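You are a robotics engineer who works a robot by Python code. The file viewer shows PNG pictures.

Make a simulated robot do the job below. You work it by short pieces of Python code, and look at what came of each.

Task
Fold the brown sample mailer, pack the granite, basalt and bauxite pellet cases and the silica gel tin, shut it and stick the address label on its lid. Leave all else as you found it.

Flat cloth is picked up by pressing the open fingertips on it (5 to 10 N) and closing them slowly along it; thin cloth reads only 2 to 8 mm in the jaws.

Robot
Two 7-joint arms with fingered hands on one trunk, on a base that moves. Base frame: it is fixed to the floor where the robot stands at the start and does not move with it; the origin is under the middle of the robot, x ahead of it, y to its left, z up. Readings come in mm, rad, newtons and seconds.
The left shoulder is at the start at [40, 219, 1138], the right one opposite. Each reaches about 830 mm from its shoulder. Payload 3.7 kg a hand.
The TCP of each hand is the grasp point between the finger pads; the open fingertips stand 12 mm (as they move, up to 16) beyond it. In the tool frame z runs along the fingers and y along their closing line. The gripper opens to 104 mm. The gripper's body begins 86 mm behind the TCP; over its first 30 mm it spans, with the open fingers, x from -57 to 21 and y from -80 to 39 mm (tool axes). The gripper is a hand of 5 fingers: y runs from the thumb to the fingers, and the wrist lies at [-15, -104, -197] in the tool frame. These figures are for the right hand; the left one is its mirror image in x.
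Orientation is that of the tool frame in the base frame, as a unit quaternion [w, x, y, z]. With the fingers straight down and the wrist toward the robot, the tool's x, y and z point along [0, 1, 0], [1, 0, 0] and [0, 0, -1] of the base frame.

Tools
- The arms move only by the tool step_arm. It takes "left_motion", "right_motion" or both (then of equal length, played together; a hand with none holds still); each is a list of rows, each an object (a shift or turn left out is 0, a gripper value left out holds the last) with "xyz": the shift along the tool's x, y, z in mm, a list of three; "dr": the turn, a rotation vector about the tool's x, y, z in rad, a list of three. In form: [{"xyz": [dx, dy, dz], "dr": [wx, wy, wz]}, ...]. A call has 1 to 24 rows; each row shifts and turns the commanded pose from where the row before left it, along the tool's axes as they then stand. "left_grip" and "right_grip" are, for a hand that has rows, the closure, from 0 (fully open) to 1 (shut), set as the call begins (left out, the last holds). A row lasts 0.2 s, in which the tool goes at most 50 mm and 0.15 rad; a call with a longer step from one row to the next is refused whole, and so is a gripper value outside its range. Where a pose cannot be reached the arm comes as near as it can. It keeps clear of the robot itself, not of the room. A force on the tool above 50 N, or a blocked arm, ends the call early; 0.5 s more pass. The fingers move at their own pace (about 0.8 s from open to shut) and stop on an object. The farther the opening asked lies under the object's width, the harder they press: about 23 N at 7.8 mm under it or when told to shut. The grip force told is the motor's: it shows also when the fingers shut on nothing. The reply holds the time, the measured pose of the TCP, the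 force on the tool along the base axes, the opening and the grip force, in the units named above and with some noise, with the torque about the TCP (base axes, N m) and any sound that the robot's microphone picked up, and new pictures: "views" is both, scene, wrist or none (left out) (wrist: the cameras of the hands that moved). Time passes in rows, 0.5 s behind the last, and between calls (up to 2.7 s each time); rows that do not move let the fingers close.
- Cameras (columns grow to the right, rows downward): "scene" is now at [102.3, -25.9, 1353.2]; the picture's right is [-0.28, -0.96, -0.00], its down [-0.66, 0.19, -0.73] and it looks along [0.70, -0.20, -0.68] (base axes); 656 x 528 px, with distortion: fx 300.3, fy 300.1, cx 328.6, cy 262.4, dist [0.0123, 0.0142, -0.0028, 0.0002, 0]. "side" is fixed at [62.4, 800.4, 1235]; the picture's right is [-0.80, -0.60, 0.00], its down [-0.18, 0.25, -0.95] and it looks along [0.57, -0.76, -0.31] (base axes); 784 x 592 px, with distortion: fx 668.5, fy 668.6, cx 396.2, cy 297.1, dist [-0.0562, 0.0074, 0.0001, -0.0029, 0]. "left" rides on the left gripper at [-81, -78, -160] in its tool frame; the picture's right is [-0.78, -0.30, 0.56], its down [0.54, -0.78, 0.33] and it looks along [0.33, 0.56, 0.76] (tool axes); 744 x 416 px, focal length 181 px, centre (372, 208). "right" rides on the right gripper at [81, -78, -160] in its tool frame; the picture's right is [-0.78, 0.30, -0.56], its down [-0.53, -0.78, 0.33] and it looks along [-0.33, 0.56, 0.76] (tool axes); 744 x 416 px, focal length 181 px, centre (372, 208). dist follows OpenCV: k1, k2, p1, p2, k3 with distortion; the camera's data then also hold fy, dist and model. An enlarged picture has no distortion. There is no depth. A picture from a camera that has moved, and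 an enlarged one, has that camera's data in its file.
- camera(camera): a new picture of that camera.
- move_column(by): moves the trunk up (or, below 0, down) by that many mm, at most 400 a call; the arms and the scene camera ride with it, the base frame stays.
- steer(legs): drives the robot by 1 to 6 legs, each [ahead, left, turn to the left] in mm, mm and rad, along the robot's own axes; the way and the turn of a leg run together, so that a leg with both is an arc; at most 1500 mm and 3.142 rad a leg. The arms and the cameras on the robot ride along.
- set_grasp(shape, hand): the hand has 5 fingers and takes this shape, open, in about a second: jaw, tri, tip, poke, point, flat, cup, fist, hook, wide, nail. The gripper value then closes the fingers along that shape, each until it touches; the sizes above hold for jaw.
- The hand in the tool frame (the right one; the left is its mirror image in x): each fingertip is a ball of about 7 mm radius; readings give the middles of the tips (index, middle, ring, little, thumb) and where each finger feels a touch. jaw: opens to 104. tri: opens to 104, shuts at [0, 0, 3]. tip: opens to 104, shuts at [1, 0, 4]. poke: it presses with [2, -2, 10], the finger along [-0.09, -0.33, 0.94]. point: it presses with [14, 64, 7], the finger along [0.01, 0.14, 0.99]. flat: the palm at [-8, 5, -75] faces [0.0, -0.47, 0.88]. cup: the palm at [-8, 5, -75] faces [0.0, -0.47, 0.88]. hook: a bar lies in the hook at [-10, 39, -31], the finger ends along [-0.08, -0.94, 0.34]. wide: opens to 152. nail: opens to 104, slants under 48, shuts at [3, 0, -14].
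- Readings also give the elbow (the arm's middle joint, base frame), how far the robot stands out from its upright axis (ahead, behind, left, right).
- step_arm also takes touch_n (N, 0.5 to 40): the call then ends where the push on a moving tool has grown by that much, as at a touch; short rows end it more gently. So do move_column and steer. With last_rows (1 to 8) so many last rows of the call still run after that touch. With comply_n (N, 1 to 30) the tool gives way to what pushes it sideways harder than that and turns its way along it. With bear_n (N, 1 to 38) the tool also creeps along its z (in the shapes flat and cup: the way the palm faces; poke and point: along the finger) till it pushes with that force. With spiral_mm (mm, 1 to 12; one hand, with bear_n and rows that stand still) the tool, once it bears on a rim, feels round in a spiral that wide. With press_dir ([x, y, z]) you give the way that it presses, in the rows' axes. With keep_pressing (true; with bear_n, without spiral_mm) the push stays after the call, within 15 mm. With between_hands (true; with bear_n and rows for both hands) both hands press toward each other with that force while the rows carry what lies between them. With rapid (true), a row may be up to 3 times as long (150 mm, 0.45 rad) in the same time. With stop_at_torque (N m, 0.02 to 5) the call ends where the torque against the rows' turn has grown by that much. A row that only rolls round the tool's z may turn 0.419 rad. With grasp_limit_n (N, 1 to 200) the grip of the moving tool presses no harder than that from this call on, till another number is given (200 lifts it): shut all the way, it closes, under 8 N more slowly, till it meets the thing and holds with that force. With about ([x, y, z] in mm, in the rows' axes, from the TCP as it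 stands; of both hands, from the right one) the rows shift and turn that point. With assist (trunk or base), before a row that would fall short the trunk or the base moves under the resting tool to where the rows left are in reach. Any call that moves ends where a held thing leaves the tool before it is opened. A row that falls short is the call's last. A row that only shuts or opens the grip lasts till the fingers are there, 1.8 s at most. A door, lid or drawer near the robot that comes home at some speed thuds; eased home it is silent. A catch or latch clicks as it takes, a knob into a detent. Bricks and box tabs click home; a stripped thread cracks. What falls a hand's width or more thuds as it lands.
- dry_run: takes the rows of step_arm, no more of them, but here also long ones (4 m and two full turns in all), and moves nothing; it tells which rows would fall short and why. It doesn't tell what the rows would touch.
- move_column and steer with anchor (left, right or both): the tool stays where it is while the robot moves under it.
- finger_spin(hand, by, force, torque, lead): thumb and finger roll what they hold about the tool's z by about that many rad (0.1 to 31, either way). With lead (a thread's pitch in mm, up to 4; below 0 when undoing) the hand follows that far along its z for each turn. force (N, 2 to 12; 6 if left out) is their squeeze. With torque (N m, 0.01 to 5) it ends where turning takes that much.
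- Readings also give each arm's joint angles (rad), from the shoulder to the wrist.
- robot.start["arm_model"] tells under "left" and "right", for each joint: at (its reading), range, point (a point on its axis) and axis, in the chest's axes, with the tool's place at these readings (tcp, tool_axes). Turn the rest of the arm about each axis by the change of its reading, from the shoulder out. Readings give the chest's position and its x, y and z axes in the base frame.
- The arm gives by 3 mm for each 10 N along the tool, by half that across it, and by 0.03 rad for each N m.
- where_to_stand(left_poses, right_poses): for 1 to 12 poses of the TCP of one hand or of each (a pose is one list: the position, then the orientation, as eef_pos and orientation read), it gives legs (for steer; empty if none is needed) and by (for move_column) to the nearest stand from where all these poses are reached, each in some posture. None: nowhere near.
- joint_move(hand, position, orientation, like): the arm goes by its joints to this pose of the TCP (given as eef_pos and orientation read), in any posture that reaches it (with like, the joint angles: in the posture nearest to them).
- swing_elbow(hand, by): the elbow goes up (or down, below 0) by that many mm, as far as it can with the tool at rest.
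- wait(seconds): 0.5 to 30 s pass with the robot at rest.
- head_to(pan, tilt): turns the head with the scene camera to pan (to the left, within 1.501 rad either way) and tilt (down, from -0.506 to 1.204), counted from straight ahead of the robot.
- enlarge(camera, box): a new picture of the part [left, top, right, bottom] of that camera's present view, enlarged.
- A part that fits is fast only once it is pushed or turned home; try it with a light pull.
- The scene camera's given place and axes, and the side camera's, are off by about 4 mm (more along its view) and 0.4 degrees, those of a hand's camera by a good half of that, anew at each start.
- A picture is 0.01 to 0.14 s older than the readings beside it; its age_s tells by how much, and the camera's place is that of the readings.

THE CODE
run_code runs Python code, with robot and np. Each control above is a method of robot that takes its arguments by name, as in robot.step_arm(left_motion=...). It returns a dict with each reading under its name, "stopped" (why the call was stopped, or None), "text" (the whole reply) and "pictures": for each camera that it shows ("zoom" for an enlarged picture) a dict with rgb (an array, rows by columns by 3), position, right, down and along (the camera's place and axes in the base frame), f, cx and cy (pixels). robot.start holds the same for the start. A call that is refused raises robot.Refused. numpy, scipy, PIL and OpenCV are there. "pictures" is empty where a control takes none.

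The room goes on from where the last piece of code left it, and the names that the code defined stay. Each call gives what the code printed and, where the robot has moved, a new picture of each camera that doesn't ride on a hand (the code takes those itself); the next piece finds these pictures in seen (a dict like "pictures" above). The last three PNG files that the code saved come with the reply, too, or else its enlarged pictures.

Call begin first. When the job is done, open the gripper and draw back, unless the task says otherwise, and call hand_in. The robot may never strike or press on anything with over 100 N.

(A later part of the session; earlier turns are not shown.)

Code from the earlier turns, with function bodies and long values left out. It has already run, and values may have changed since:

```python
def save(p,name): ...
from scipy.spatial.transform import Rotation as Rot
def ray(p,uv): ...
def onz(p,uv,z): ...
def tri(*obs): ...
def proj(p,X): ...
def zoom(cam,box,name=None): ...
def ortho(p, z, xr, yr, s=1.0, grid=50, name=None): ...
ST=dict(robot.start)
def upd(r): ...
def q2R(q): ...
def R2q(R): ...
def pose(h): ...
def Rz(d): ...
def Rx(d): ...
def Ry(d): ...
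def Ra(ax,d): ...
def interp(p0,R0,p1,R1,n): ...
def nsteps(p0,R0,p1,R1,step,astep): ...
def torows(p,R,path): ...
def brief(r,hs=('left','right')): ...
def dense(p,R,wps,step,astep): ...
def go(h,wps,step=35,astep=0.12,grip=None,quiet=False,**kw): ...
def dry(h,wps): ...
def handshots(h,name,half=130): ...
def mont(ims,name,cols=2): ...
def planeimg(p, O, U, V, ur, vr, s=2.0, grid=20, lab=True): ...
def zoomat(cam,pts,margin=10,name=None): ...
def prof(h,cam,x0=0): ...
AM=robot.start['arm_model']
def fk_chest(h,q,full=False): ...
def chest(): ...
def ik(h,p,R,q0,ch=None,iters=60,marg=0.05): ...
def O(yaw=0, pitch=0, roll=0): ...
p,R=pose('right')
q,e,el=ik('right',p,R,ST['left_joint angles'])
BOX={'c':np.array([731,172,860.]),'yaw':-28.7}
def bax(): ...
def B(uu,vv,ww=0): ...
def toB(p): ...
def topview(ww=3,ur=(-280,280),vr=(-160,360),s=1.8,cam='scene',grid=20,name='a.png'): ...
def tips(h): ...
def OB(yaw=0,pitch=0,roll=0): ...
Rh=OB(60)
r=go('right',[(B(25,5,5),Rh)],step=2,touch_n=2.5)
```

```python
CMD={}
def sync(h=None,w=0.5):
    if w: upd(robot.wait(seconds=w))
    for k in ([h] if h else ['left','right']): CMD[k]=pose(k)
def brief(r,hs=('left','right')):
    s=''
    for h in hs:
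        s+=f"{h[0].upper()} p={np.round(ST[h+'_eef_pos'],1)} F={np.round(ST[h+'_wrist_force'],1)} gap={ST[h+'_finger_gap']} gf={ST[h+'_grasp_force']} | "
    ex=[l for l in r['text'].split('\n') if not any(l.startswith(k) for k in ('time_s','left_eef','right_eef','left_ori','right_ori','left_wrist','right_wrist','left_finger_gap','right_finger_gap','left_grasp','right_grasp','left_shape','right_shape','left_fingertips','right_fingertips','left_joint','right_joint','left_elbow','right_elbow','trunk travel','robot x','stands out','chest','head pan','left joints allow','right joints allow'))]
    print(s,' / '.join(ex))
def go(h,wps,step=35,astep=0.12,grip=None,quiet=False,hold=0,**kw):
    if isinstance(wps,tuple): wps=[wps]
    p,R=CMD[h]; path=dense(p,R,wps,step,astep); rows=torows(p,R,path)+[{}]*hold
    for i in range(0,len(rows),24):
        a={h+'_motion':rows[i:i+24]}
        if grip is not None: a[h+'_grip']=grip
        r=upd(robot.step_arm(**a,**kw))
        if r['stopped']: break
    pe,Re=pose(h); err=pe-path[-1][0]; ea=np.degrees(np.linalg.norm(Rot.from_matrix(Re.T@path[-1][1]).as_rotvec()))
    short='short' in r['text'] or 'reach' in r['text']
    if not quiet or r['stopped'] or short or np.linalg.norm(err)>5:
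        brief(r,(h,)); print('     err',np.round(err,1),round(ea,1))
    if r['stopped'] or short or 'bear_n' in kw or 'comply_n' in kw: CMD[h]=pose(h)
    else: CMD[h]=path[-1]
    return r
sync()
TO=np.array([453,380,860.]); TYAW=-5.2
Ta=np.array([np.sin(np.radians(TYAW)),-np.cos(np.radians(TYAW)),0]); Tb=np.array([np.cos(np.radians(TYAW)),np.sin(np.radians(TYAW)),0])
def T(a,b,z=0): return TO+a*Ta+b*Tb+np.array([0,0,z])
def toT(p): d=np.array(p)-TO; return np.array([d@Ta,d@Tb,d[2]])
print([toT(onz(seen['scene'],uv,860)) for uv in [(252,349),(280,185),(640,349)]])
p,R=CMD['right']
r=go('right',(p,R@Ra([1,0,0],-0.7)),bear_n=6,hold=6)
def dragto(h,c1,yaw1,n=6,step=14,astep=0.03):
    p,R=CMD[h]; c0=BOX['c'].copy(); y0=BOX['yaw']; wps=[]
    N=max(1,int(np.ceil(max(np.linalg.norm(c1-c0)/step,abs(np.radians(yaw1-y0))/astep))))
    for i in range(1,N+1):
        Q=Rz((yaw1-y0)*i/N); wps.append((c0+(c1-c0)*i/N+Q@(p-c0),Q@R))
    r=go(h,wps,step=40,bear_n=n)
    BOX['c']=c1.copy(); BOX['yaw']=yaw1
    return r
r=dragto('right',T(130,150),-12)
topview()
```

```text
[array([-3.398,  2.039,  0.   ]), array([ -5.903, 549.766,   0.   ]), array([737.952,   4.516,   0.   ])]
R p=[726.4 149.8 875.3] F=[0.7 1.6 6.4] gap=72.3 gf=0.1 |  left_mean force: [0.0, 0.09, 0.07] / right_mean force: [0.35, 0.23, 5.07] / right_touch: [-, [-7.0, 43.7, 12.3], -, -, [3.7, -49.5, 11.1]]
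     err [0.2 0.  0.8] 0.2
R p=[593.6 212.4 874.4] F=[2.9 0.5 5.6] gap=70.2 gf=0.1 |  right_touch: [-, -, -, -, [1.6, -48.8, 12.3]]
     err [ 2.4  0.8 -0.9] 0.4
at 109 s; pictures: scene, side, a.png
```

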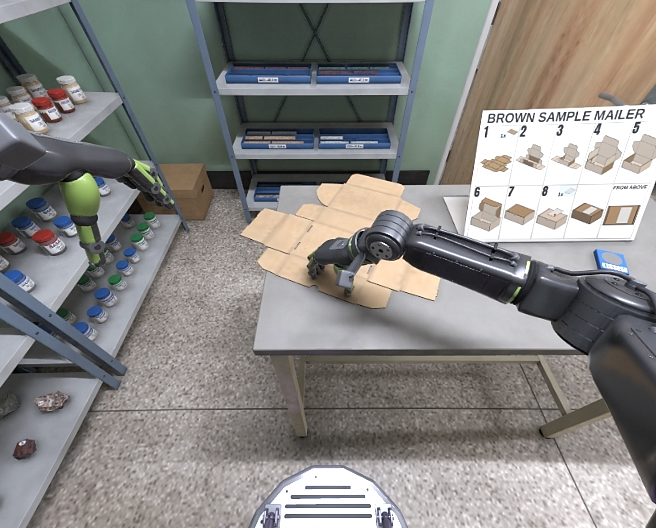

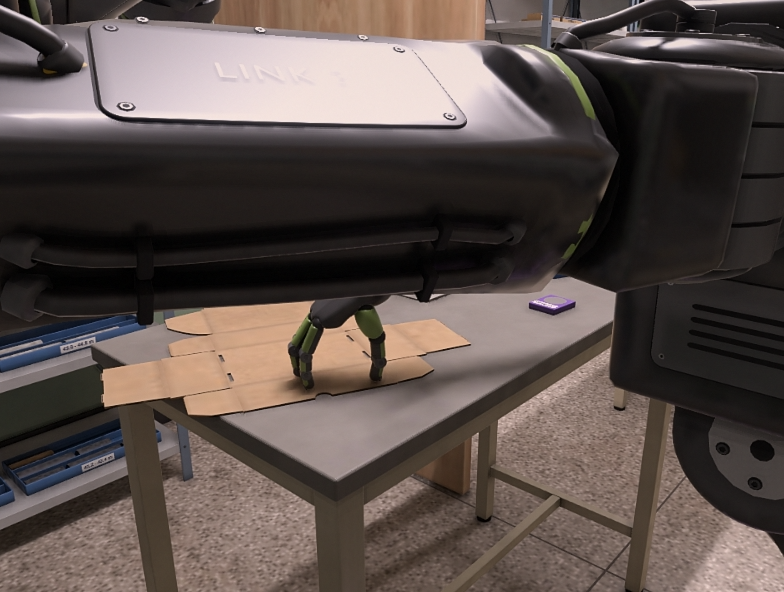

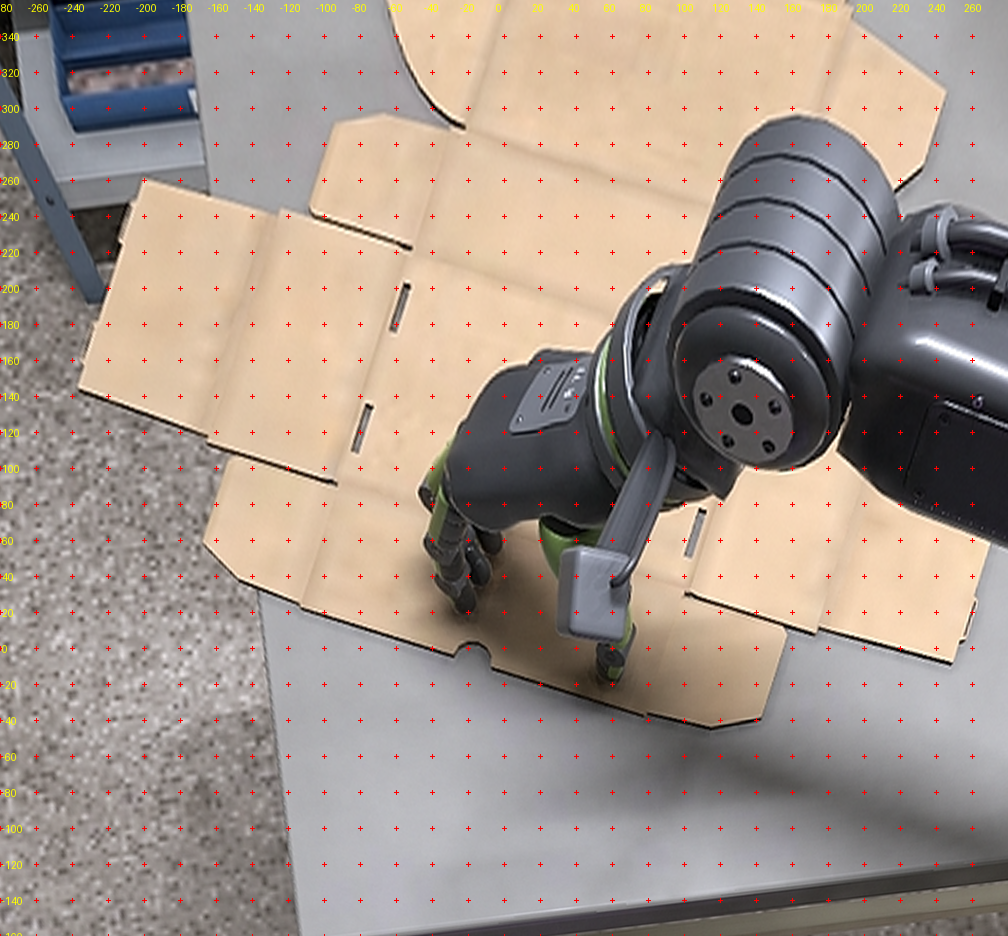

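```python
def fitbox(p,uvs,model,ww=2.5):
    # uvs pixels of model points (u,v,w) ; solve planar pose
    P=np.array([onz(p,uv,860+(m[2] if len(m)>2 else ww))[:2] for uv,m in zip(uvs,model)]); M=np.array([[m[1],-m[0]] for m in model],float)
    Pm=P.mean(0); Mm=M.mean(0); H=(M-Mm).T@(P-Pm); a=np.arctan2(H[0,1]-H[1,0],H[0,0]+H[1,1])
    Q=np.array([[np.cos(a),-np.sin(a)],[np.sin(a),np.cos(a)]]); c=Pm-Q@Mm
    print('res',np.round(np.linalg.norm(M@Q.T+c-P,axis=1),1)); BOX['c']=np.array([c[0],c[1],860.]); BOX['yaw']=float(np.degrees(a)); print(BOX,toT(BOX['c']))
def refit(meas,model):
    # meas: (u,v) read in the present box frame
    P=np.array([B(m[0],m[1])[:2] for m in meas]); M=np.array([[m[1],-m[0]] for m in model],float)
    Pm=P.mean(0); Mm=M.mean(0); H=(M-Mm).T@(P-Pm); a=np.arctan2(H[0,1]-H[1,0],H[0,0]+H[1,1])
    Q=np.array([[np.cos(a),-np.sin(a)],[np.sin(a),np.cos(a)]]); c=Pm-Q@Mm
    print('res',np.round(np.linalg.norm(M@Q.T+c-P,axis=1),1)); BOX['c']=np.array([c[0],c[1],860.]); BOX['yaw']=float(np.degrees(a)); print(BOX,toT(BOX['c']))
def px(x,y,ur=-280,vr=360,s=1.8): return (ur+x/s,vr-y/s)
refit([px(400,308),px(362,428),px(696,533)],[(-97,35),(-97,-35),(97,-35)])
p,R=CMD['right']
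r=go('right',(p+[0,0,50],R))
r=upd(robot.set_grasp(shape='wide',hand='right')); print(r['right_fingertips'])
Rh=OB(70,-1.7)
r=go('right',(B(0,0,15),Rh)); print(tips('right'))
r=go('right',(B(0,0,-10),Rh),step=2,touch_n=2.5)
r=go('right',(None,None),bear_n=6,hold=6); print(ST['right_fingertips'])
r=dragto('right',BOX['c']+[-40,0,0],BOX['yaw']+3,step=8)
topview()
```

```text
res [0.1 0.2 0.3]
{'c': array([709.221, 186.839, 860.   ]), 'yaw': -29.432224464087103} [169.144 272.673   0.   ]
R p=[591.2 210.3 919.8] F=[ 0.2  0.8 -0.3] gap=70.8 gf=0.0 |  
     err [-2.4 -2.1 -4.6] 0.2
[[6.3, 82.1, -13.7], [-12.2, 80.2, -11.5], [-27.1, 79.7, -13.4], [-45.2, 73.3, -32.8], [-0.2, -82.1, -12.3]]
R p=[706.6 186.7 870. ] F=[ 0.  -0.4 -0.2] gap=151.5 gf=0.1 |  
     err [-2.6 -0.1 -5. ] 0.6
[[766.147 245.011 881.932]
 [778.398 230.508 880.161]
 [787.993 219.584 884.325]
 [794.314 201.913 901.893]
 [643.113 134.666 887.416]]
R p=[706.6 185.4 858.9] F=[ 0.2 -0.4  0.4] gap=151.5 gf=0.1 |  stopped in row 9 (right hand): the force on the tool changed by as much as was asked; the commanded pose now lies on the row's line, as far along as the tool got
     err [-2.6 -1.4  8.9] 0.4
R p=[707.7 186.7 855.7] F=[-0.1  0.4  5. ] gap=151.6 gf=0.1 |  left_mean force: [-0.13, -0.06, 0.04] / right_mean force: [-1.43, -0.9, 4.78] / right_touch: [-, [-9.8, 88.2, -7.5], -, -, -]
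     err [ 1.1  1.3 -3.2] 1.1
[[6.0, 82.7, -14.6], [-11.2, 84.1, -14.0], [-27.5, 82.8, -17.3], [-44.3, 76.0, -35.1], [1.6, -82.6, -14.7]]
R p=[668.4 184.2 857.9] F=[ 3.5 -1.4  6.7] gap=151.7 gf=0.1 |  right_touch: [-, [-9.5, 87.7, -7.1], -, -, -]
     err [ 0.7 -2.4  2.2] 0.5
at 117 s; pictures: scene, side, a.png
```

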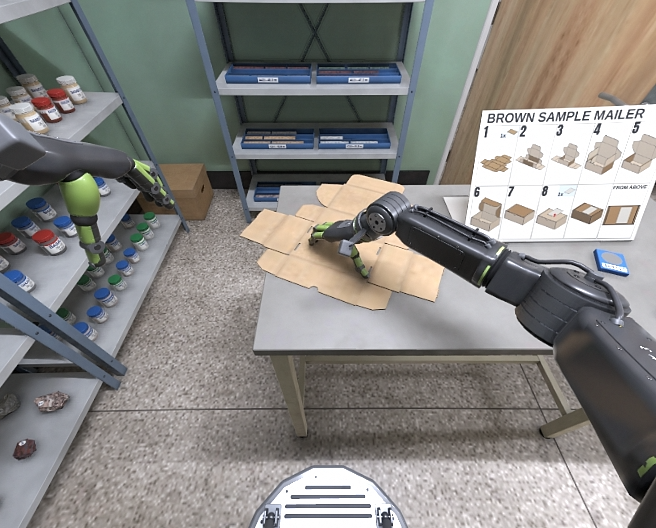

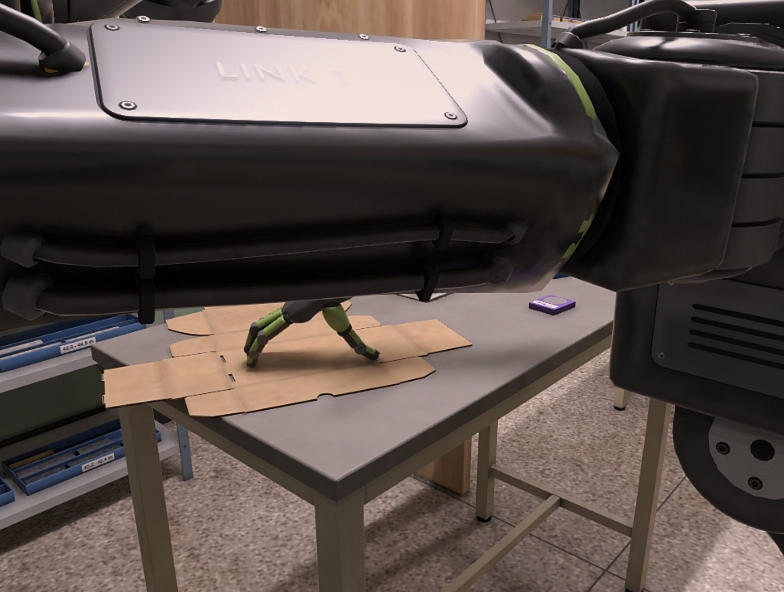

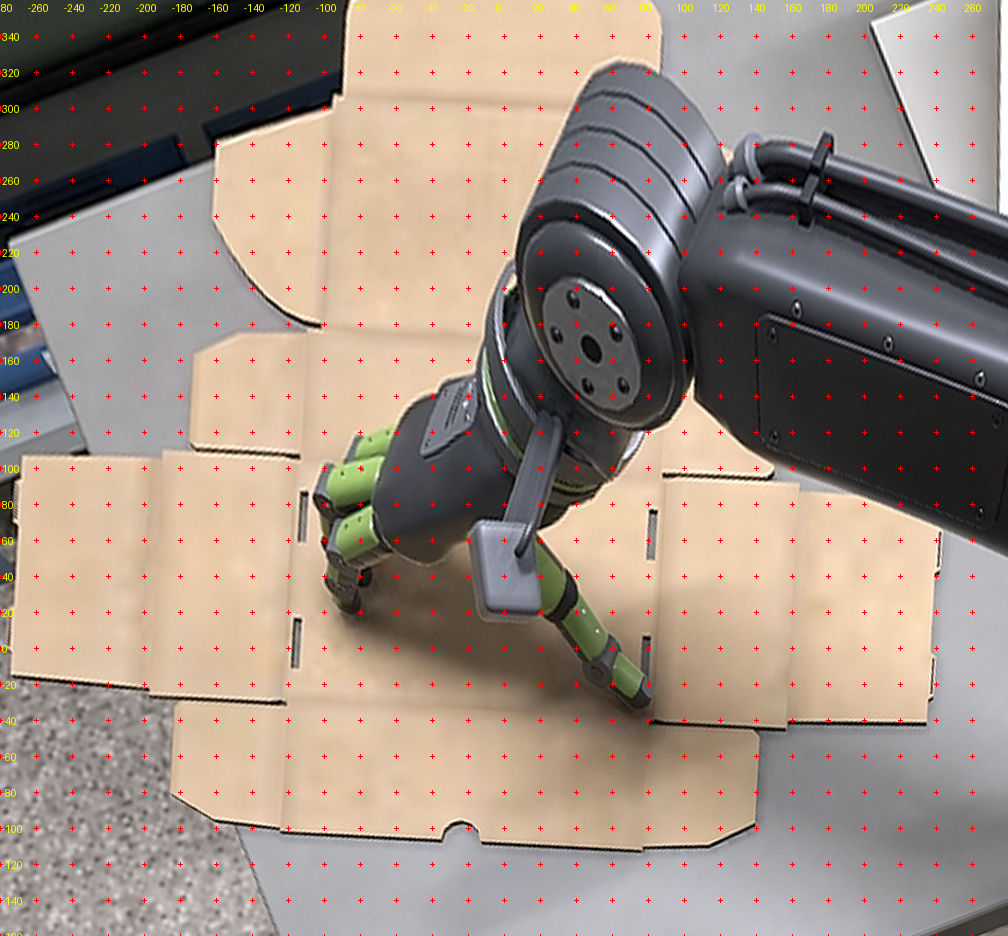

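```python
refit([px(303,516),px(296,643),px(652,534)],[(-97,35),(-97,-35),(97,35)])
p,R=CMD['right']
r=go('right',(p+[0,0,70],R)); sync()
r=upd(robot.set_grasp(shape='flat',hand='right')); r=upd(robot.wait(seconds=1)); print(r['right_fingertips'])
def at(pt,R,loc): return (np.array(pt)-R@np.array(loc,float),R)
Rh=OB(50,32); loc=np.array(ST['right_fingertips'][1])
r=go('right',at(B(-10,30,30),Rh,loc)); print(tips('right'))
r=go('right',at(B(-10,30,0),Rh,loc),step=2,touch_n=2.5)
r=go('right',(None,None),bear_n=6,hold=6); print(ST['right_fingertips'])
r=dragto('right',BOX['c']+[-40,0,0],BOX['yaw']+3,step=8)
topview()
```

```text
res [0.3 0.5 0.2]
{'c': array([706.349, 186.955, 860.   ]), 'yaw': -29.328743681978708} [169.289 269.803   0.   ]
R p=[667.  188.3 924. ] F=[ 0.8  0.5 -0.3] gap=151.1 gf=0.1 |  
     err [-1.4  4.1 -3.9] 1.4
[[11.0, 96.9, -24.3], [-10.3, 105.0, -19.1], [-33.1, 96.6, -24.7], [-55.5, 75.2, -35.9], [42.1, 56.1, -47.6]]
R p=[660.5 161.1 815.9] F=[ 0.8  0.4 -0.5] gap=95.8 gf=0.1 |  
     err [ 0.6 -1.7 -2.3] 0.3
[[721.633 195.428 887.91 ]
 [738.132 178.874 887.686]
 [736.703 153.98  887.87 ]
 [722.03  124.551 885.917]
 [666.661 207.483 885.322]]
R p=[660.8 161.1 809.8] F=[ 1.  -0.5  0.9] gap=95.8 gf=0.1 |  stopped in row 6 (right hand): the force on the tool changed by as much as was asked; the commanded pose now lies on the row's line, as far along as the tool got
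     err [ 0.9 -1.7 21.6] 0.5
R p=[659.5 161.2 807.6] F=[-1.  -0.5  4.7] gap=95.8 gf=0.1 |  left_mean force: [0.07, 0.14, -0.11] / right_mean force: [0.03, -0.43, 4.46]
     err [-1.3  0.1 -2.2] 0.7
[[11.0, 96.9, -24.3], [-10.3, 105.0, -19.1], [-33.1, 96.6, -24.7], [-55.5, 75.2, -35.9], [40.4, 56.2, -47.7]]
R p=[620.5 159.3 806.2] F=[2.9 0.7 7.8] gap=95.8 gf=0.1 |  
     err [-0.4  0.5 -1.4] 0.2
at 127 s; pictures: scene, side, a.png
```

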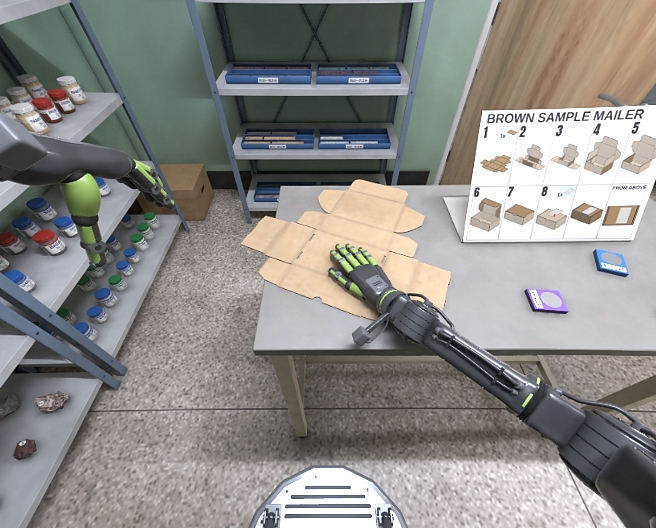

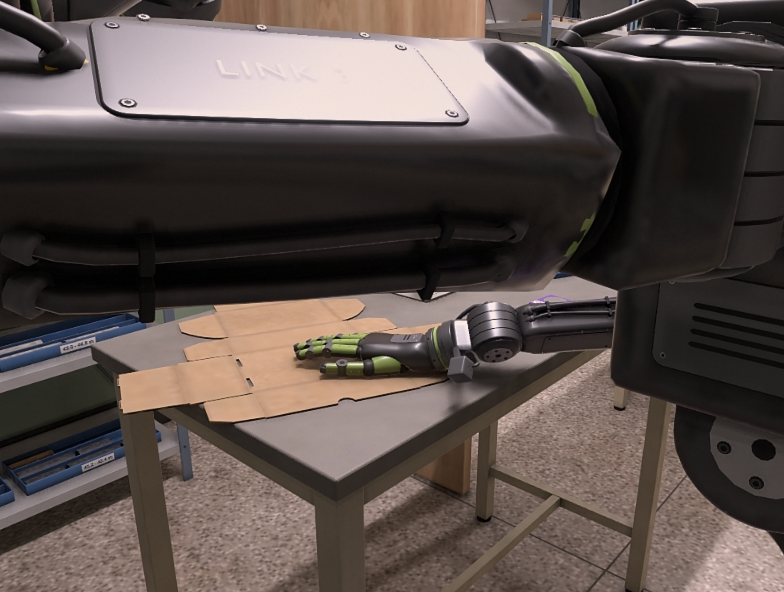

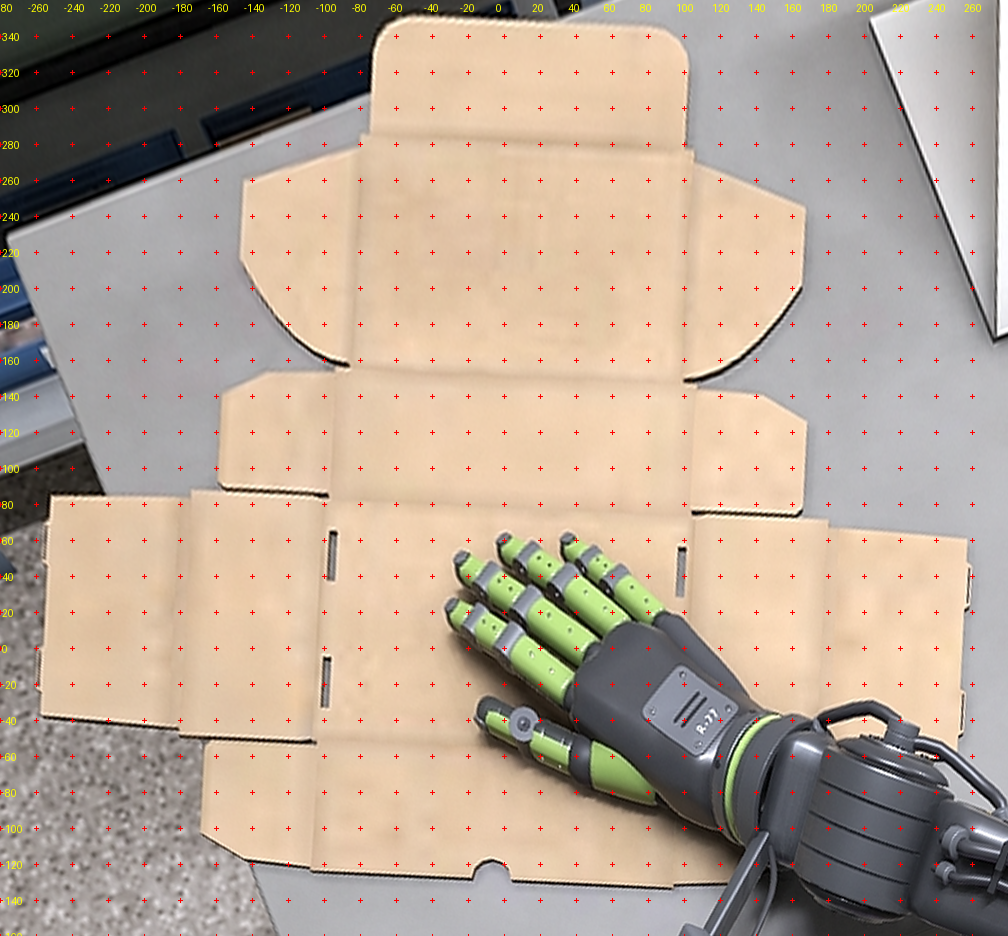

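```python
refit([px(332,555),px(325,682),px(681,571)],[(-97,35),(-97,-35),(97,35)])
p,R=CMD['right']
r=go('right',(p+[0,0,50],R)); sync()
Rh=OB(50,12); loc=np.array(ST['right_fingertips'][1])
r=go('right',at(B(-10,20,25),Rh,loc)); print(tips('right'))
r=go('right',at(B(-10,20,0),Rh,loc),step=2,touch_n=2.5)
r=go('right',(None,None),bear_n=7,hold=6); print(ST['right_fingertips'])
r=dragto('right',BOX['c']+[-40,10,0],BOX['yaw']+5,n=7,step=8)
topview()
```

```text
res [0.3 0.6 0.3]
{'c': array([677.36 , 182.011, 860.   ]), 'yaw': -28.93350797862744} [176.84  241.381   0.   ]
R p=[620.8 159.1 854.9] F=[0.1 0.3 0.1] gap=95.8 gf=0.1 |  
     err [ 0.3 -0.2 -1.3] 1.0
R p=[604.  154.1 843.7] F=[-0.2 -0.3  0.1] gap=95.8 gf=0.0 |  
     err [ 0.1 -1.1 -0.8] 0.2
[[683.81  196.346 887.822]
 [699.825 179.66  884.444]
 [699.184 155.011 888.156]
 [685.427 125.784 894.612]
 [632.36  207.857 901.995]]
R p=[604.9 155.1 824.5] F=[0.4 0.3 3. ] gap=0.2 gf=0.1 |  right_touch: [[11.7, 95.6, -19.0], [-11.2, 105.8, -16.1], [-33.3, 95.7, -17.2], -, -] / stopped in row 12 (right hand): the force on the tool changed by as much as was asked; the commanded pose now lies on the row's line, as far along as the tool got
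     err [ 1.  -0.1  5. ] 0.6
R p=[605.  154.7 822.3] F=[ 1.3 -1.3  7.1] gap=0.2 gf=0.1 |  left_mean force: [0.01, -0.03, 0.01] / right_mean force: [0.02, -0.16, 5.64] / right_touch: [-, [-10.9, 105.5, -15.2], [-33.1, 95.5, -18.3], -, -]
     err [ 0.1 -0.4 -2.2] 1.1
[[12.4, 96.3, -25.5], [-10.2, 106.6, -20.4], [-33.4, 96.8, -22.8], [-55.5, 75.2, -35.9], [40.1, 56.9, -47.4]]
R p=[567.3 157.8 825.6] F=[ 1.7 -0.2  6.7] gap=0.2 gf=0.1 |  right_touch: [-, [-11.3, 105.4, -14.4], -, -, -]
     err [-0.4 -0.7  3.3] 0.9
at 136 s; pictures: scene, side, a.png
```

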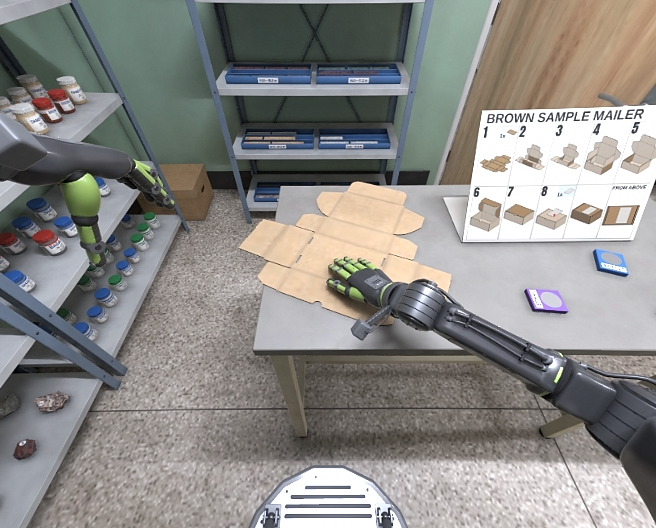

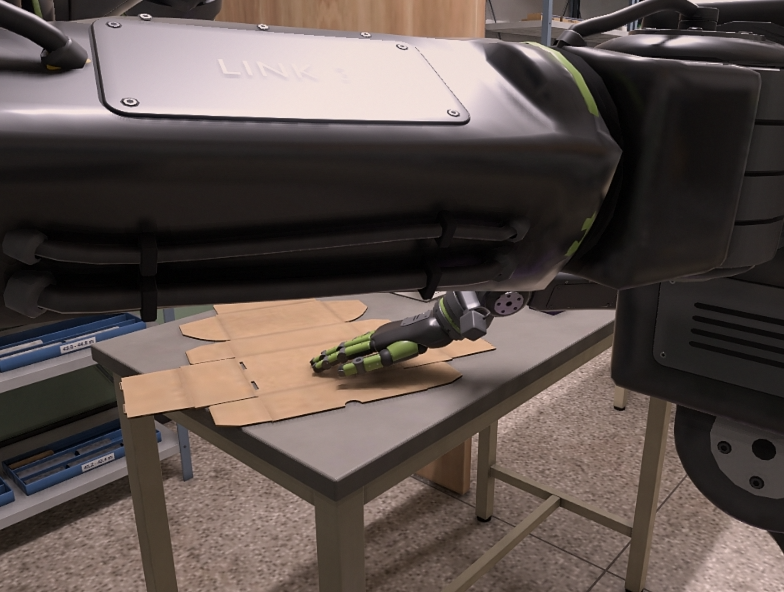

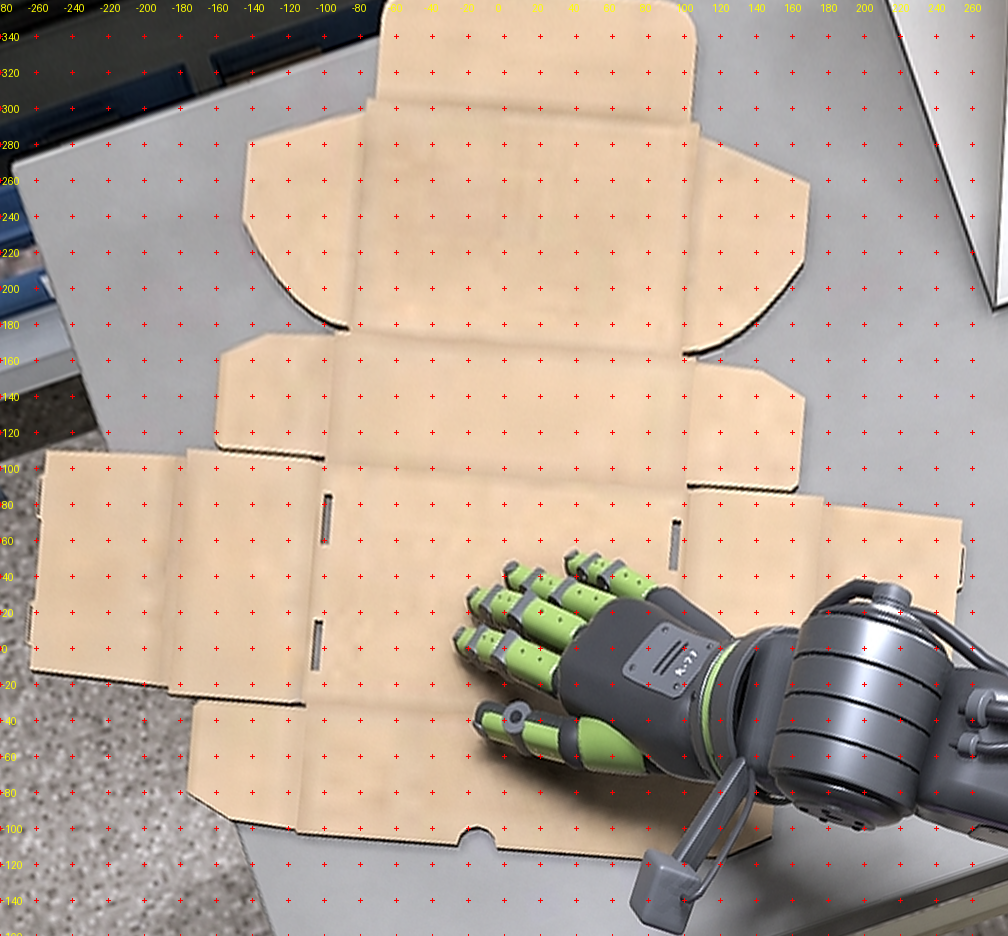

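```python
refit([px(326,519),px(317,645),px(675,545)],[(-97,35),(-97,-35),(97,35)])
p,R=CMD['right']
r=go('right',(p+[0,0,120],R)); 
r=upd(robot.set_grasp(shape='jaw',hand='right')); sync()
r=go('right',((500,-20,1050),O(45)))
G=B(-230,-35,1.5); Rg=O(-65,88); print(G,toT(G))
def chk(h,poses,q0=None,verbose=True):
    q=np.array(ST[h+'_joint angles'] if q0 is None else q0); p,R=CMD[h]
    for p1,R1 in poses:
        for pp,RR in dense(p,R,[(p1,R1)],60,0.25): q,e,el=ik(h,pp,RR,q)
        p,R=np.array(p1),R1
        if verbose: print(np.round(p1),'e=%.3f'%e,np.round(q,2),'elbow',np.round(el))
    return q
Q=Rz(-5.2-BOX['yaw']); G2=T(65,45,1.5)+Q@(G-BOX['c']-[0,0,1.5])
pl=[(G-Rg[:,2]*120+[0,0,150],O(-65,45)),(G-Rg[:,2]*80,Rg),(G,Rg),(G2,Q@Rg)]
chk('left',pl); dry('left',pl)
```

```text
res [0.2 0.1 0.2]
{'c': array([666.162, 184.198, 860.   ]), 'yaw': -28.17075812924744} [175.677 230.03    0.   ]
R p=[567.8 159.4 940.1] F=[-1.  -0.6 -0.6] gap=0.2 gf=0.0 |  
     err [ 0.5  1.6 -5.5] 1.2
R p=[ 498.3  -21.4 1048.4] F=[-0.1  0.4 -0.5] gap=96.1 gf=0.0 |  
     err [-1.7 -1.4 -1.6] 0.4
[743.891 403.477 861.5  ] [-49.744 287.566   1.5  ]
[ 693.  512. 1016.] e=0.000 [ 0.97  1.   -0.97  1.11  2.71 -1.02 -1.57] elbow [ 325.  726. 1108.]
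[710. 476. 864.] e=0.266 [ 0.8   0.35 -0.34  0.08  2.77 -1.82 -2.15] elbow [334. 590. 974.]
[744. 403. 862.] e=0.297 [ 0.83  0.24 -0.37  0.08  2.76 -1.71 -2.22] elbow [349. 556. 973.]
[478. 543. 862.] e=0.767 [ 0.36  0.46 -0.9   0.08  2.81 -1.96 -2.49] elbow [269. 601. 937.]
left hand would fall short: row 2, 3, 4 (row 2: the arm is stretched; short by 63.0 mm and 0.314 rad; another posture of the arm reaches the last pose; with assist the robot looks for a place from which the rows are in reach)
left fingertips at the last pose, as now bent (base frame): [[477.0, 535.0, 919.0], [489.0, 547.0, 920.0], [498.0, 562.0, 921.0], [493.0, 587.0, 919.0], [478.0, 542.0, 802.0]]
at 142 s; pictures: scene, side
```

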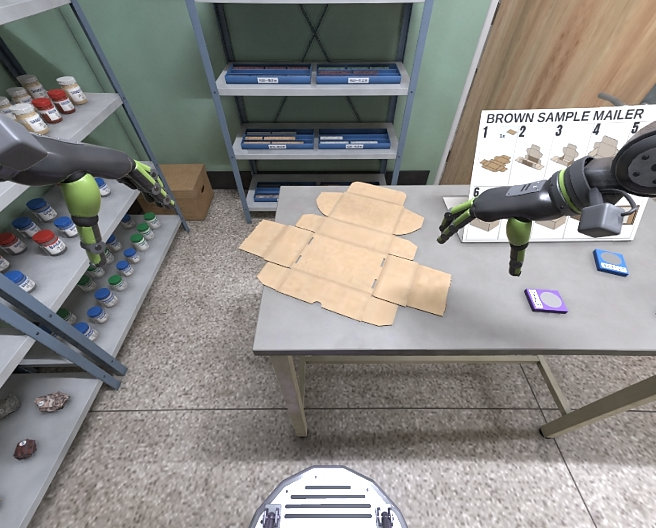

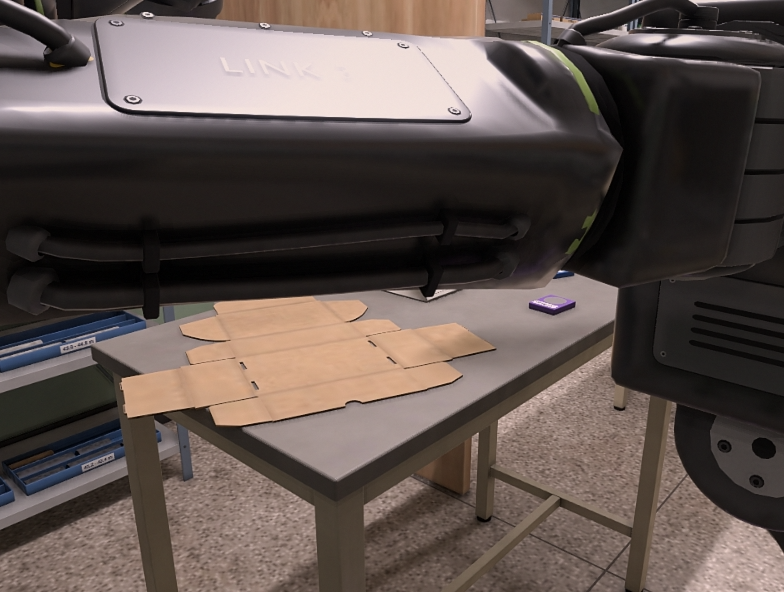

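```python
rng=np.random.default_rng(0)
def margin(h,q):
    rg=np.array(AM[h]['range']); return float(np.min(np.minimum(q-rg[:,0],rg[:,1]-q)))
def ikm(h,p,R,q0,ch=None,n=12):
    # ik + nullspace push away from limits
    rg=np.array(AM[h]['range']); q,e,el=ik(h,p,R,q0,ch)
    if e>3e-3: return q,e,el
    for _ in range(n):
        pp,RR,pts,axs=fk_chest(h,q,True); J=np.vstack([np.cross(axs,pp-pts).T/300,axs.T]); N=np.linalg.svd(J)[2][-1]
        g=1/(q-rg[:,0]+0.1)**2-1/(rg[:,1]-q+0.1)**2; s=np.clip(0.15*(g@N),-0.1,0.1)
        q2,e2,el2=ik(h,p,R,q+s*N,ch,10)
        if e2>3e-3: break
        q,e,el=q2,e2,el2
        if abs(s)<0.01: break
    return q,e,el
def search(h,poses,ch=None,N=14,top=3):
    rg=np.array(AM[h]['range']); res=[]
    for k in range(N):
        q0=np.array([rng.uniform(0,1.5),rng.uniform(0,1.2),rng.uniform(-1.3,0.3),rng.uniform(0.8,2),rng.uniform(-2.5,2.5),rng.uniform(-1.5,1.5),rng.uniform(-2.5,2.5)])
        q,e,el=ikm(h,*poses[0],q0,ch)
        if e>3e-3: continue
        qs=q.copy(); m=margin(h,q); p,R=poses[0]; ok=True
        for pp,RR in dense(np.array(p),R,poses[1:],60,0.25):
            q,e,el2=ikm(h,pp,RR,q,ch,2); m=min(m,margin(h,q))
            if e>3e-3: ok=False; break
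        if ok and not any(np.abs(qs-r[1]).max()<0.5 for r in res): res.append((m,qs,q,el))
    res.sort(key=lambda r:-r[0])
    for r in res[:top]: print('  m=%.2f'%r[0],np.round(r[1],2),'->',np.round(r[2],2),'elbow',np.round(r[3]))
    return res
c,Rc=chest()
for dz in (0,-100,-200):
  for flip in (0,180):
    Rg=O(-65,88)@Rz(flip); print('dz',dz,'flip',flip)
    search('left',[(G-Rg[:,2]*80,Rg),(G,Rg),(G2,Q@Rg)],(c+[0,0,dz],Rc))
```

```text
dz 0 flip 0
dz 0 flip 180
  m=0.43 [ 0.64  0.68 -0.51  1.05  1.66 -1.11  1.87] -> [-0.39  1.59 -0.58  2.08  1.66  0.16  2.54] elbow [ 324.  660. 1012.]
  m=0.43 [ 1.21  0.88 -1.77  1.05 -0.42  0.71 -1.63] -> [ 0.35  1.58 -1.31  2.08 -1.47 -0.15 -0.62] elbow [ 366.  695. 1123.]
  m=0.43 [ 0.86  0.84 -1.08  1.05 -1.02  0.87 -1.37] -> [ 0.31  1.58 -1.27  2.08 -1.46 -0.15 -0.62] elbow [ 339.  692. 1065.]
dz -100 flip 0
dz -100 flip 180
  m=0.21 [ 0.7   0.77 -0.44  1.27  1.61 -1.23  2.12] -> [ 0.53  1.83 -1.26  2.3   2.01 -0.    2.35] elbow [326. 682. 937.]
  m=0.21 [ 0.9   0.94 -0.9   1.27 -1.21  1.01 -1.07] -> [ 0.42  1.84 -1.18  2.3  -1.59 -0.03 -0.32] elbow [330. 714. 989.]
  m=0.18 [ 0.92  0.95 -0.94  1.27  1.96 -0.99  2.07] -> [ 0.28  1.86 -1.06  2.3   1.56  0.08  2.82] elbow [330. 715. 993.]
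dz -200 flip 0
  m=0.49 [ 0.73  0.29  0.36  0.79  2.15 -1.52 -1.62] -> [-0.19  0.09  0.75  1.97  2.32 -1.19 -1.45] elbow [365. 561. 791.]
  m=0.43 [ 0.81  0.68 -0.75  0.79  0.12  1.33  1.12] -> [-0.72  1.    0.22  1.97  0.53  1.    0.47] elbow [355. 654. 840.]
dz -200 flip 180
  m=0.10 [ 1.08  0.99 -0.89  1.36  1.91 -1.14  2.26] -> [ 0.71  2.05 -1.1   2.41  2.18 -0.25  2.44] elbow [336. 724. 927.]
  m=0.10 [ 1.15  1.02 -1.02  1.36 -1.16  1.09 -0.9 ] -> [ 0.87  2.02 -1.21  2.41 -1.13  0.33 -0.56] elbow [336. 728. 940.]
  m=0.10 [ 0.83  0.77 -0.33  1.36  1.55 -1.43  2.31] -> [ 0.69  2.05 -1.09  2.41  2.21 -0.24  2.4 ] elbow [347. 681. 861.]
at 142 s; pictures: none, as the robot has not moved
```

```python
def jm(h,p,R,like=None):
    a=dict(hand=h,position=[float(v) for v in p],orientation=R2q(R))
    if like is not None: a['like']=[float(v) for v in like]
    r=upd(robot.joint_move(**a)); brief(r,(h,)); print('   q',ST[h+'_joint angles']); sync(h); return r
Rg=O(-65,90)@Rz(180)
p0=G-Rg[:,2]*100+[0,0,130]
q,e,el=ikm('left',p0,Rg,[0.64,0.68,-0.51,1.05,1.66,-1.11,1.87]); print(q,e)
jm('left',p0,Rg,q)
r=go('left',(G-Rg[:,2]*70,Rg),grip=0.55); print(tips('left'))
zoomat('scene',[G+[a,b,c] for a in(-200,100) for b in(-100,250) for c in(-50,100)],name='a.png')
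save(robot.camera(camera='left')['pictures']['left'],'b.png')
```

```text
[ 0.763  0.919 -0.604  1.311  1.823 -1.146  2.105] 0.0008093958462183298
L p=[703.  493.9 991.8] F=[ 0.6 -0.6 -0.9] gap=99.1 gf=0.0 |  
   q [0.763, 0.922, -0.6, 1.309, 1.826, -1.15, 2.103]
L p=[712.1 466.5 860.6] F=[-0.2  0.6  0.6] gap=44.1 gf=0.1 |  
     err [-2.2 -0.4 -0.9] 0.2
[[719.623 465.083 833.076]
 [702.93  459.237 831.222]
 [686.906 454.802 829.168]
 [668.856 460.227 827.728]
 [713.783 464.911 884.994]]
at 151 s; pictures: scene, side, a.png, b.png
```

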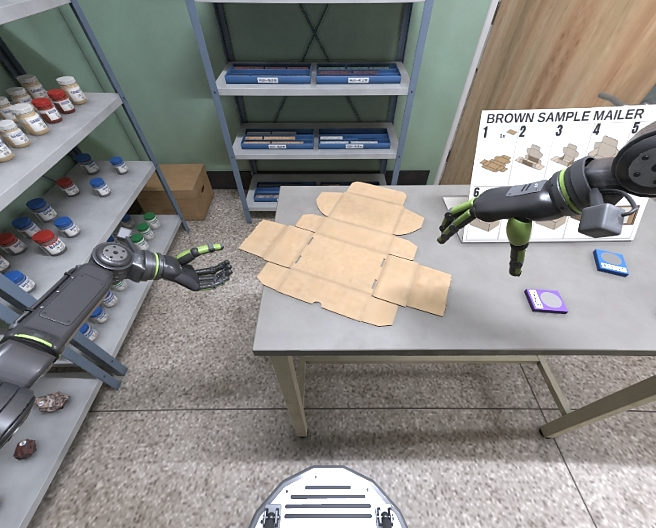

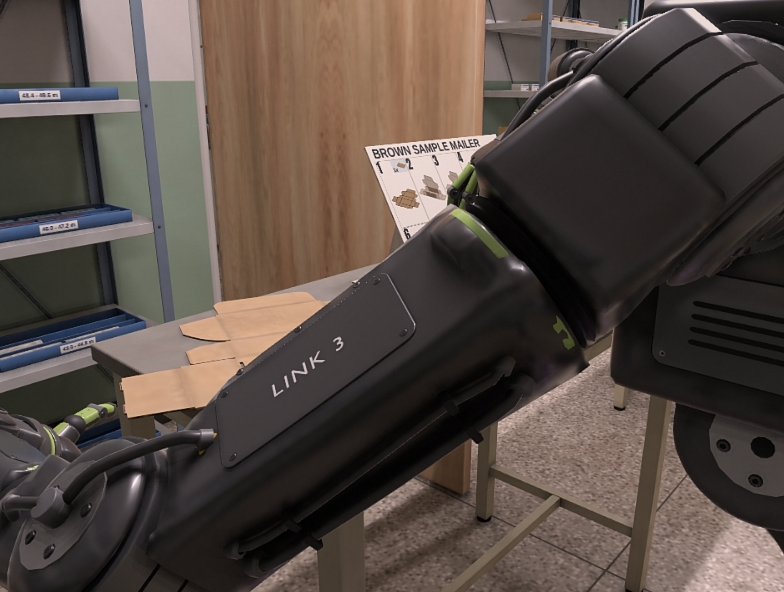

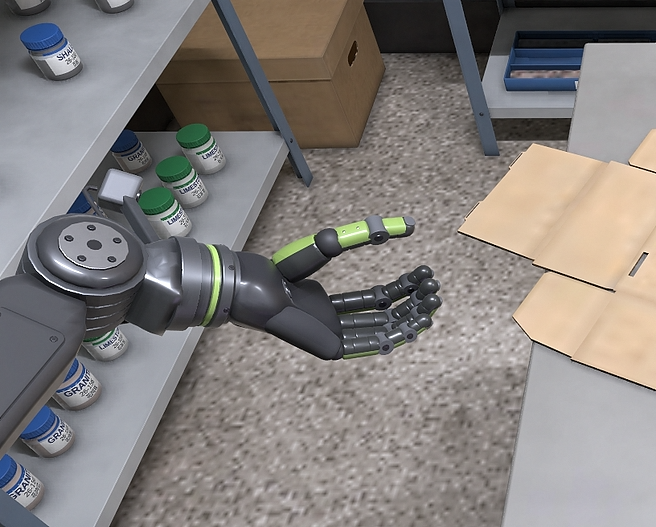

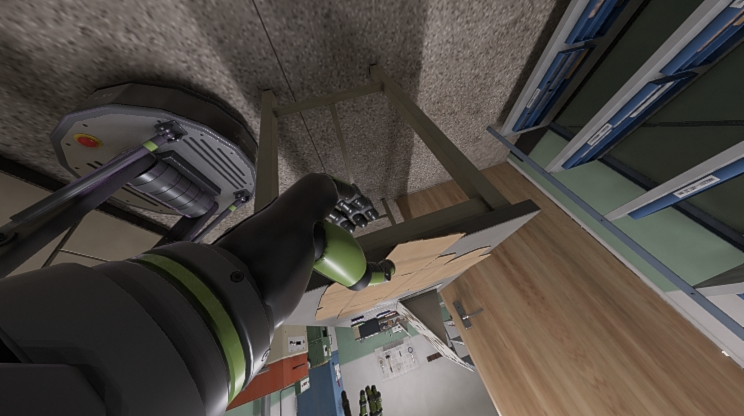

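```python
G=B(-233,-25,1.5)
r=go('left',(G,Rg),step=15)
r=go('left',(None,None),grip=0.8,hold=3,quiet=True)
r=go('left',(None,None),grip=1.0,hold=5,grasp_limit_n=14); print(ST['left_fingertips'])
def carry(h,c1,yaw1,step=14,astep=0.03,**kw):
    p,R=CMD[h]; c0=BOX['c'].copy(); y0=BOX['yaw']; wps=[]
    N=max(1,int(np.ceil(max(np.linalg.norm(c1-c0)/step,abs(np.radians(yaw1-y0))/astep))))
    for i in range(1,N+1):
        Q=Rz((yaw1-y0)*i/N); wps.append((c0+(c1-c0)*i/N+Q@(p-c0),Q@R))
    r=go(h,wps,step=45,**kw)
    BOX['c']=c1.copy(); BOX['yaw']=yaw1
    return r
r=carry('left',T(130,150),-17,step=10)
topview()
```

```text
L p=[753.7 403.5 863.1] F=[-0.5  0.5 -0.4] gap=47.1 gf=0.2 |  
     err [-0.4  2.1  1.6] 0.4
L p=[753.9 403.  862.8] F=[-0.4 -1.1  0.7] gap=0.0 gf=14.1 |  left_mean force: [0.0, -0.1, 0.17] / left_touch: [[-7.7, -0.1, 5.4], [10.2, -1.0, 3.3], [27.7, -2.1, 1.0], -, [-1.2, -3.2, 3.0]] / right_mean force: [-0.35, 0.09, 0.09]
     err [-0.2  1.6  1.3] 0.4
[[-6.8, 3.5, 5.3], [9.9, 4.3, 3.0], [27.5, 3.3, 0.7], [44.0, 2.2, -12.7], [-1.3, -8.1, 2.3]]
L p=[633.2 467.7 860.5] F=[-0.7 -0.5 -0.5] gap=0.0 gf=13.7 |  left_touch: [[-8.3, 0.6, 4.7], [10.4, -0.6, 2.5], [27.7, -2.0, 1.1], -, [-0.7, -3.6, 4.5]]
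     err [-1.6  0.6 -1. ] 0.2
at 163 s; pictures: scene, side, a.png
```

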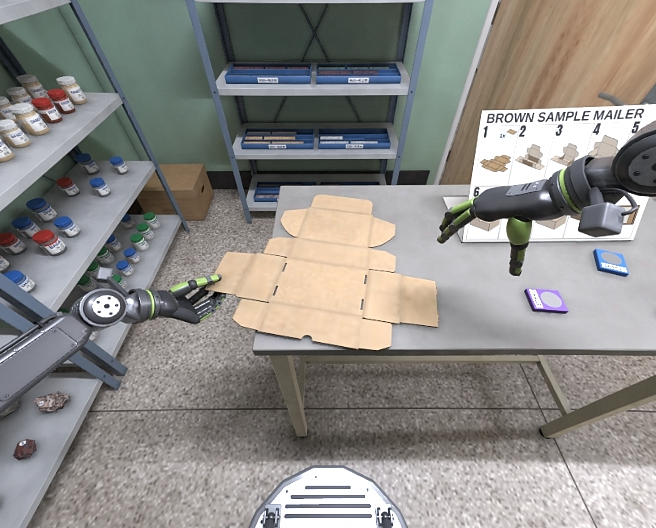

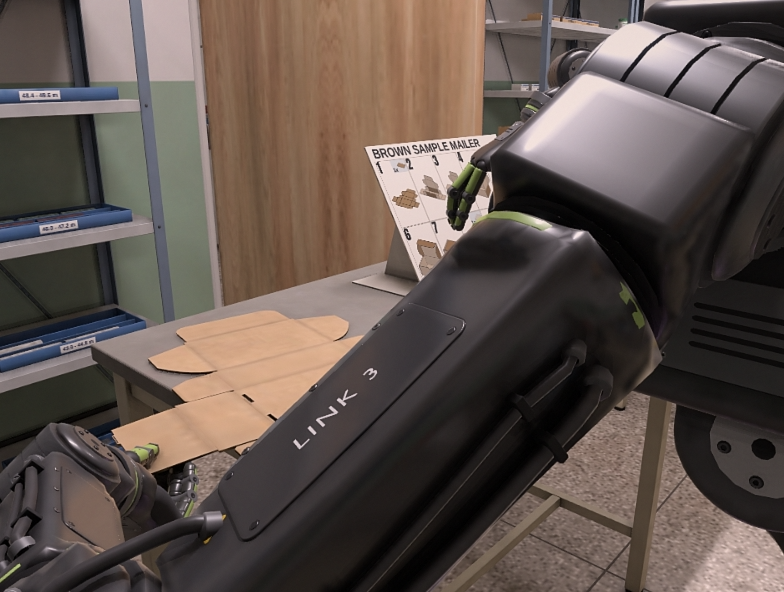

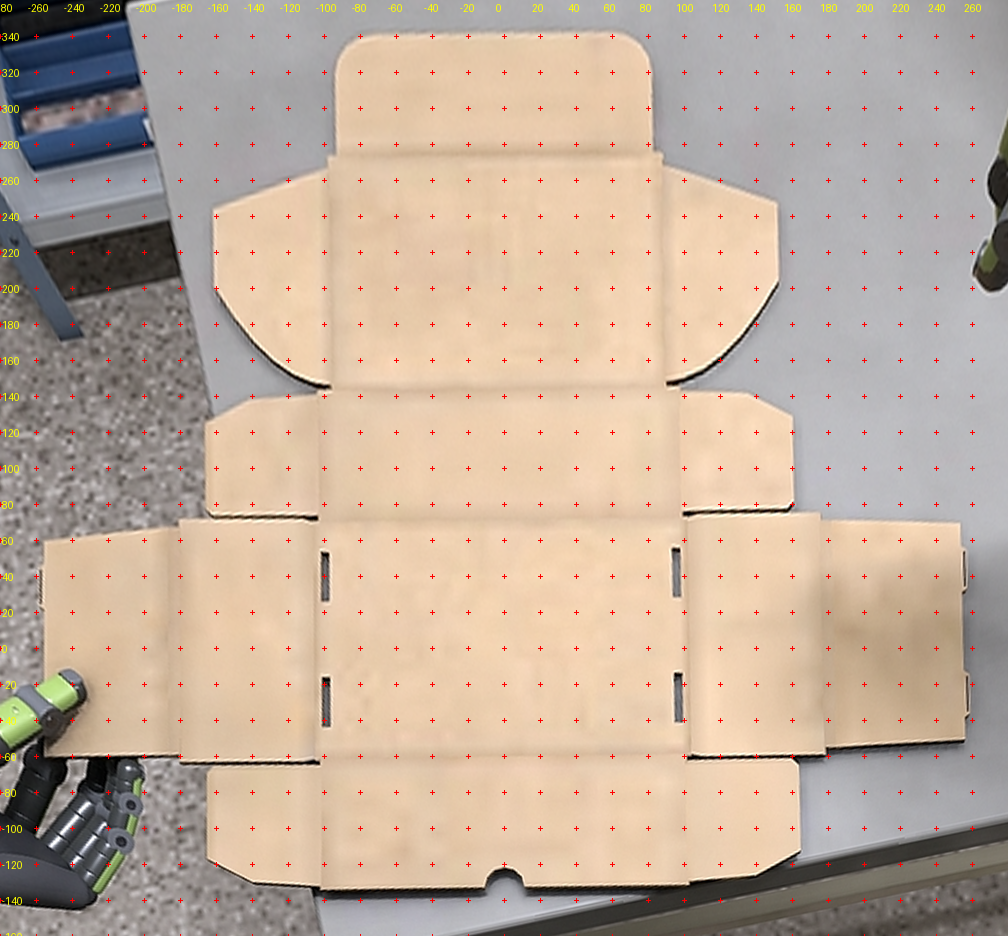

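```python
refit([px(325,577),px(326,702),px(676,572),px(678,697)],[(-97,35),(-97,-35),(97,35),(97,-35)])
r=carry('left',T(66,44),-5.2,step=10)
r=go('left',(None,None),grip=0.55,hold=4,grasp_limit_n=200)
p,R=CMD['left']
r=go('left',(p-R[:,2]*60,R),step=15)
topview()
```

```text
res [0.5 0.9 0.6 0.8]
{'c': array([596.891, 236.614, 860.   ]), 'yaw': -16.19953008670185} [129.754 156.294   0.   ]
L p=[482.8 543.6 859.5] F=[-0.6  0.5 -0.9] gap=0.0 gf=14.1 |  left_touch: [[-7.9, -1.2, 4.5], [8.8, -1.8, 2.7], [27.0, -3.1, 0.2], -, [-0.8, -4.2, 4.0]]
     err [-1.3 -0.1 -2. ] 0.2
L p=[482.7 543.3 859.6] F=[-0.4  0.   0.3] gap=46.9 gf=0.0 |  left_mean force: [0.06, 0.09, -0.12] / right_mean force: [-0.04, 0.15, 0.05]
     err [-1.4 -0.4 -1.9] 0.4
L p=[439.  584.1 861.6] F=[ 0.  -0.4  0.1] gap=46.9 gf=0.1 |  
     err [-1.1 -0.4  0.1] 0.4
at 174 s; pictures: scene, side, a.png
```

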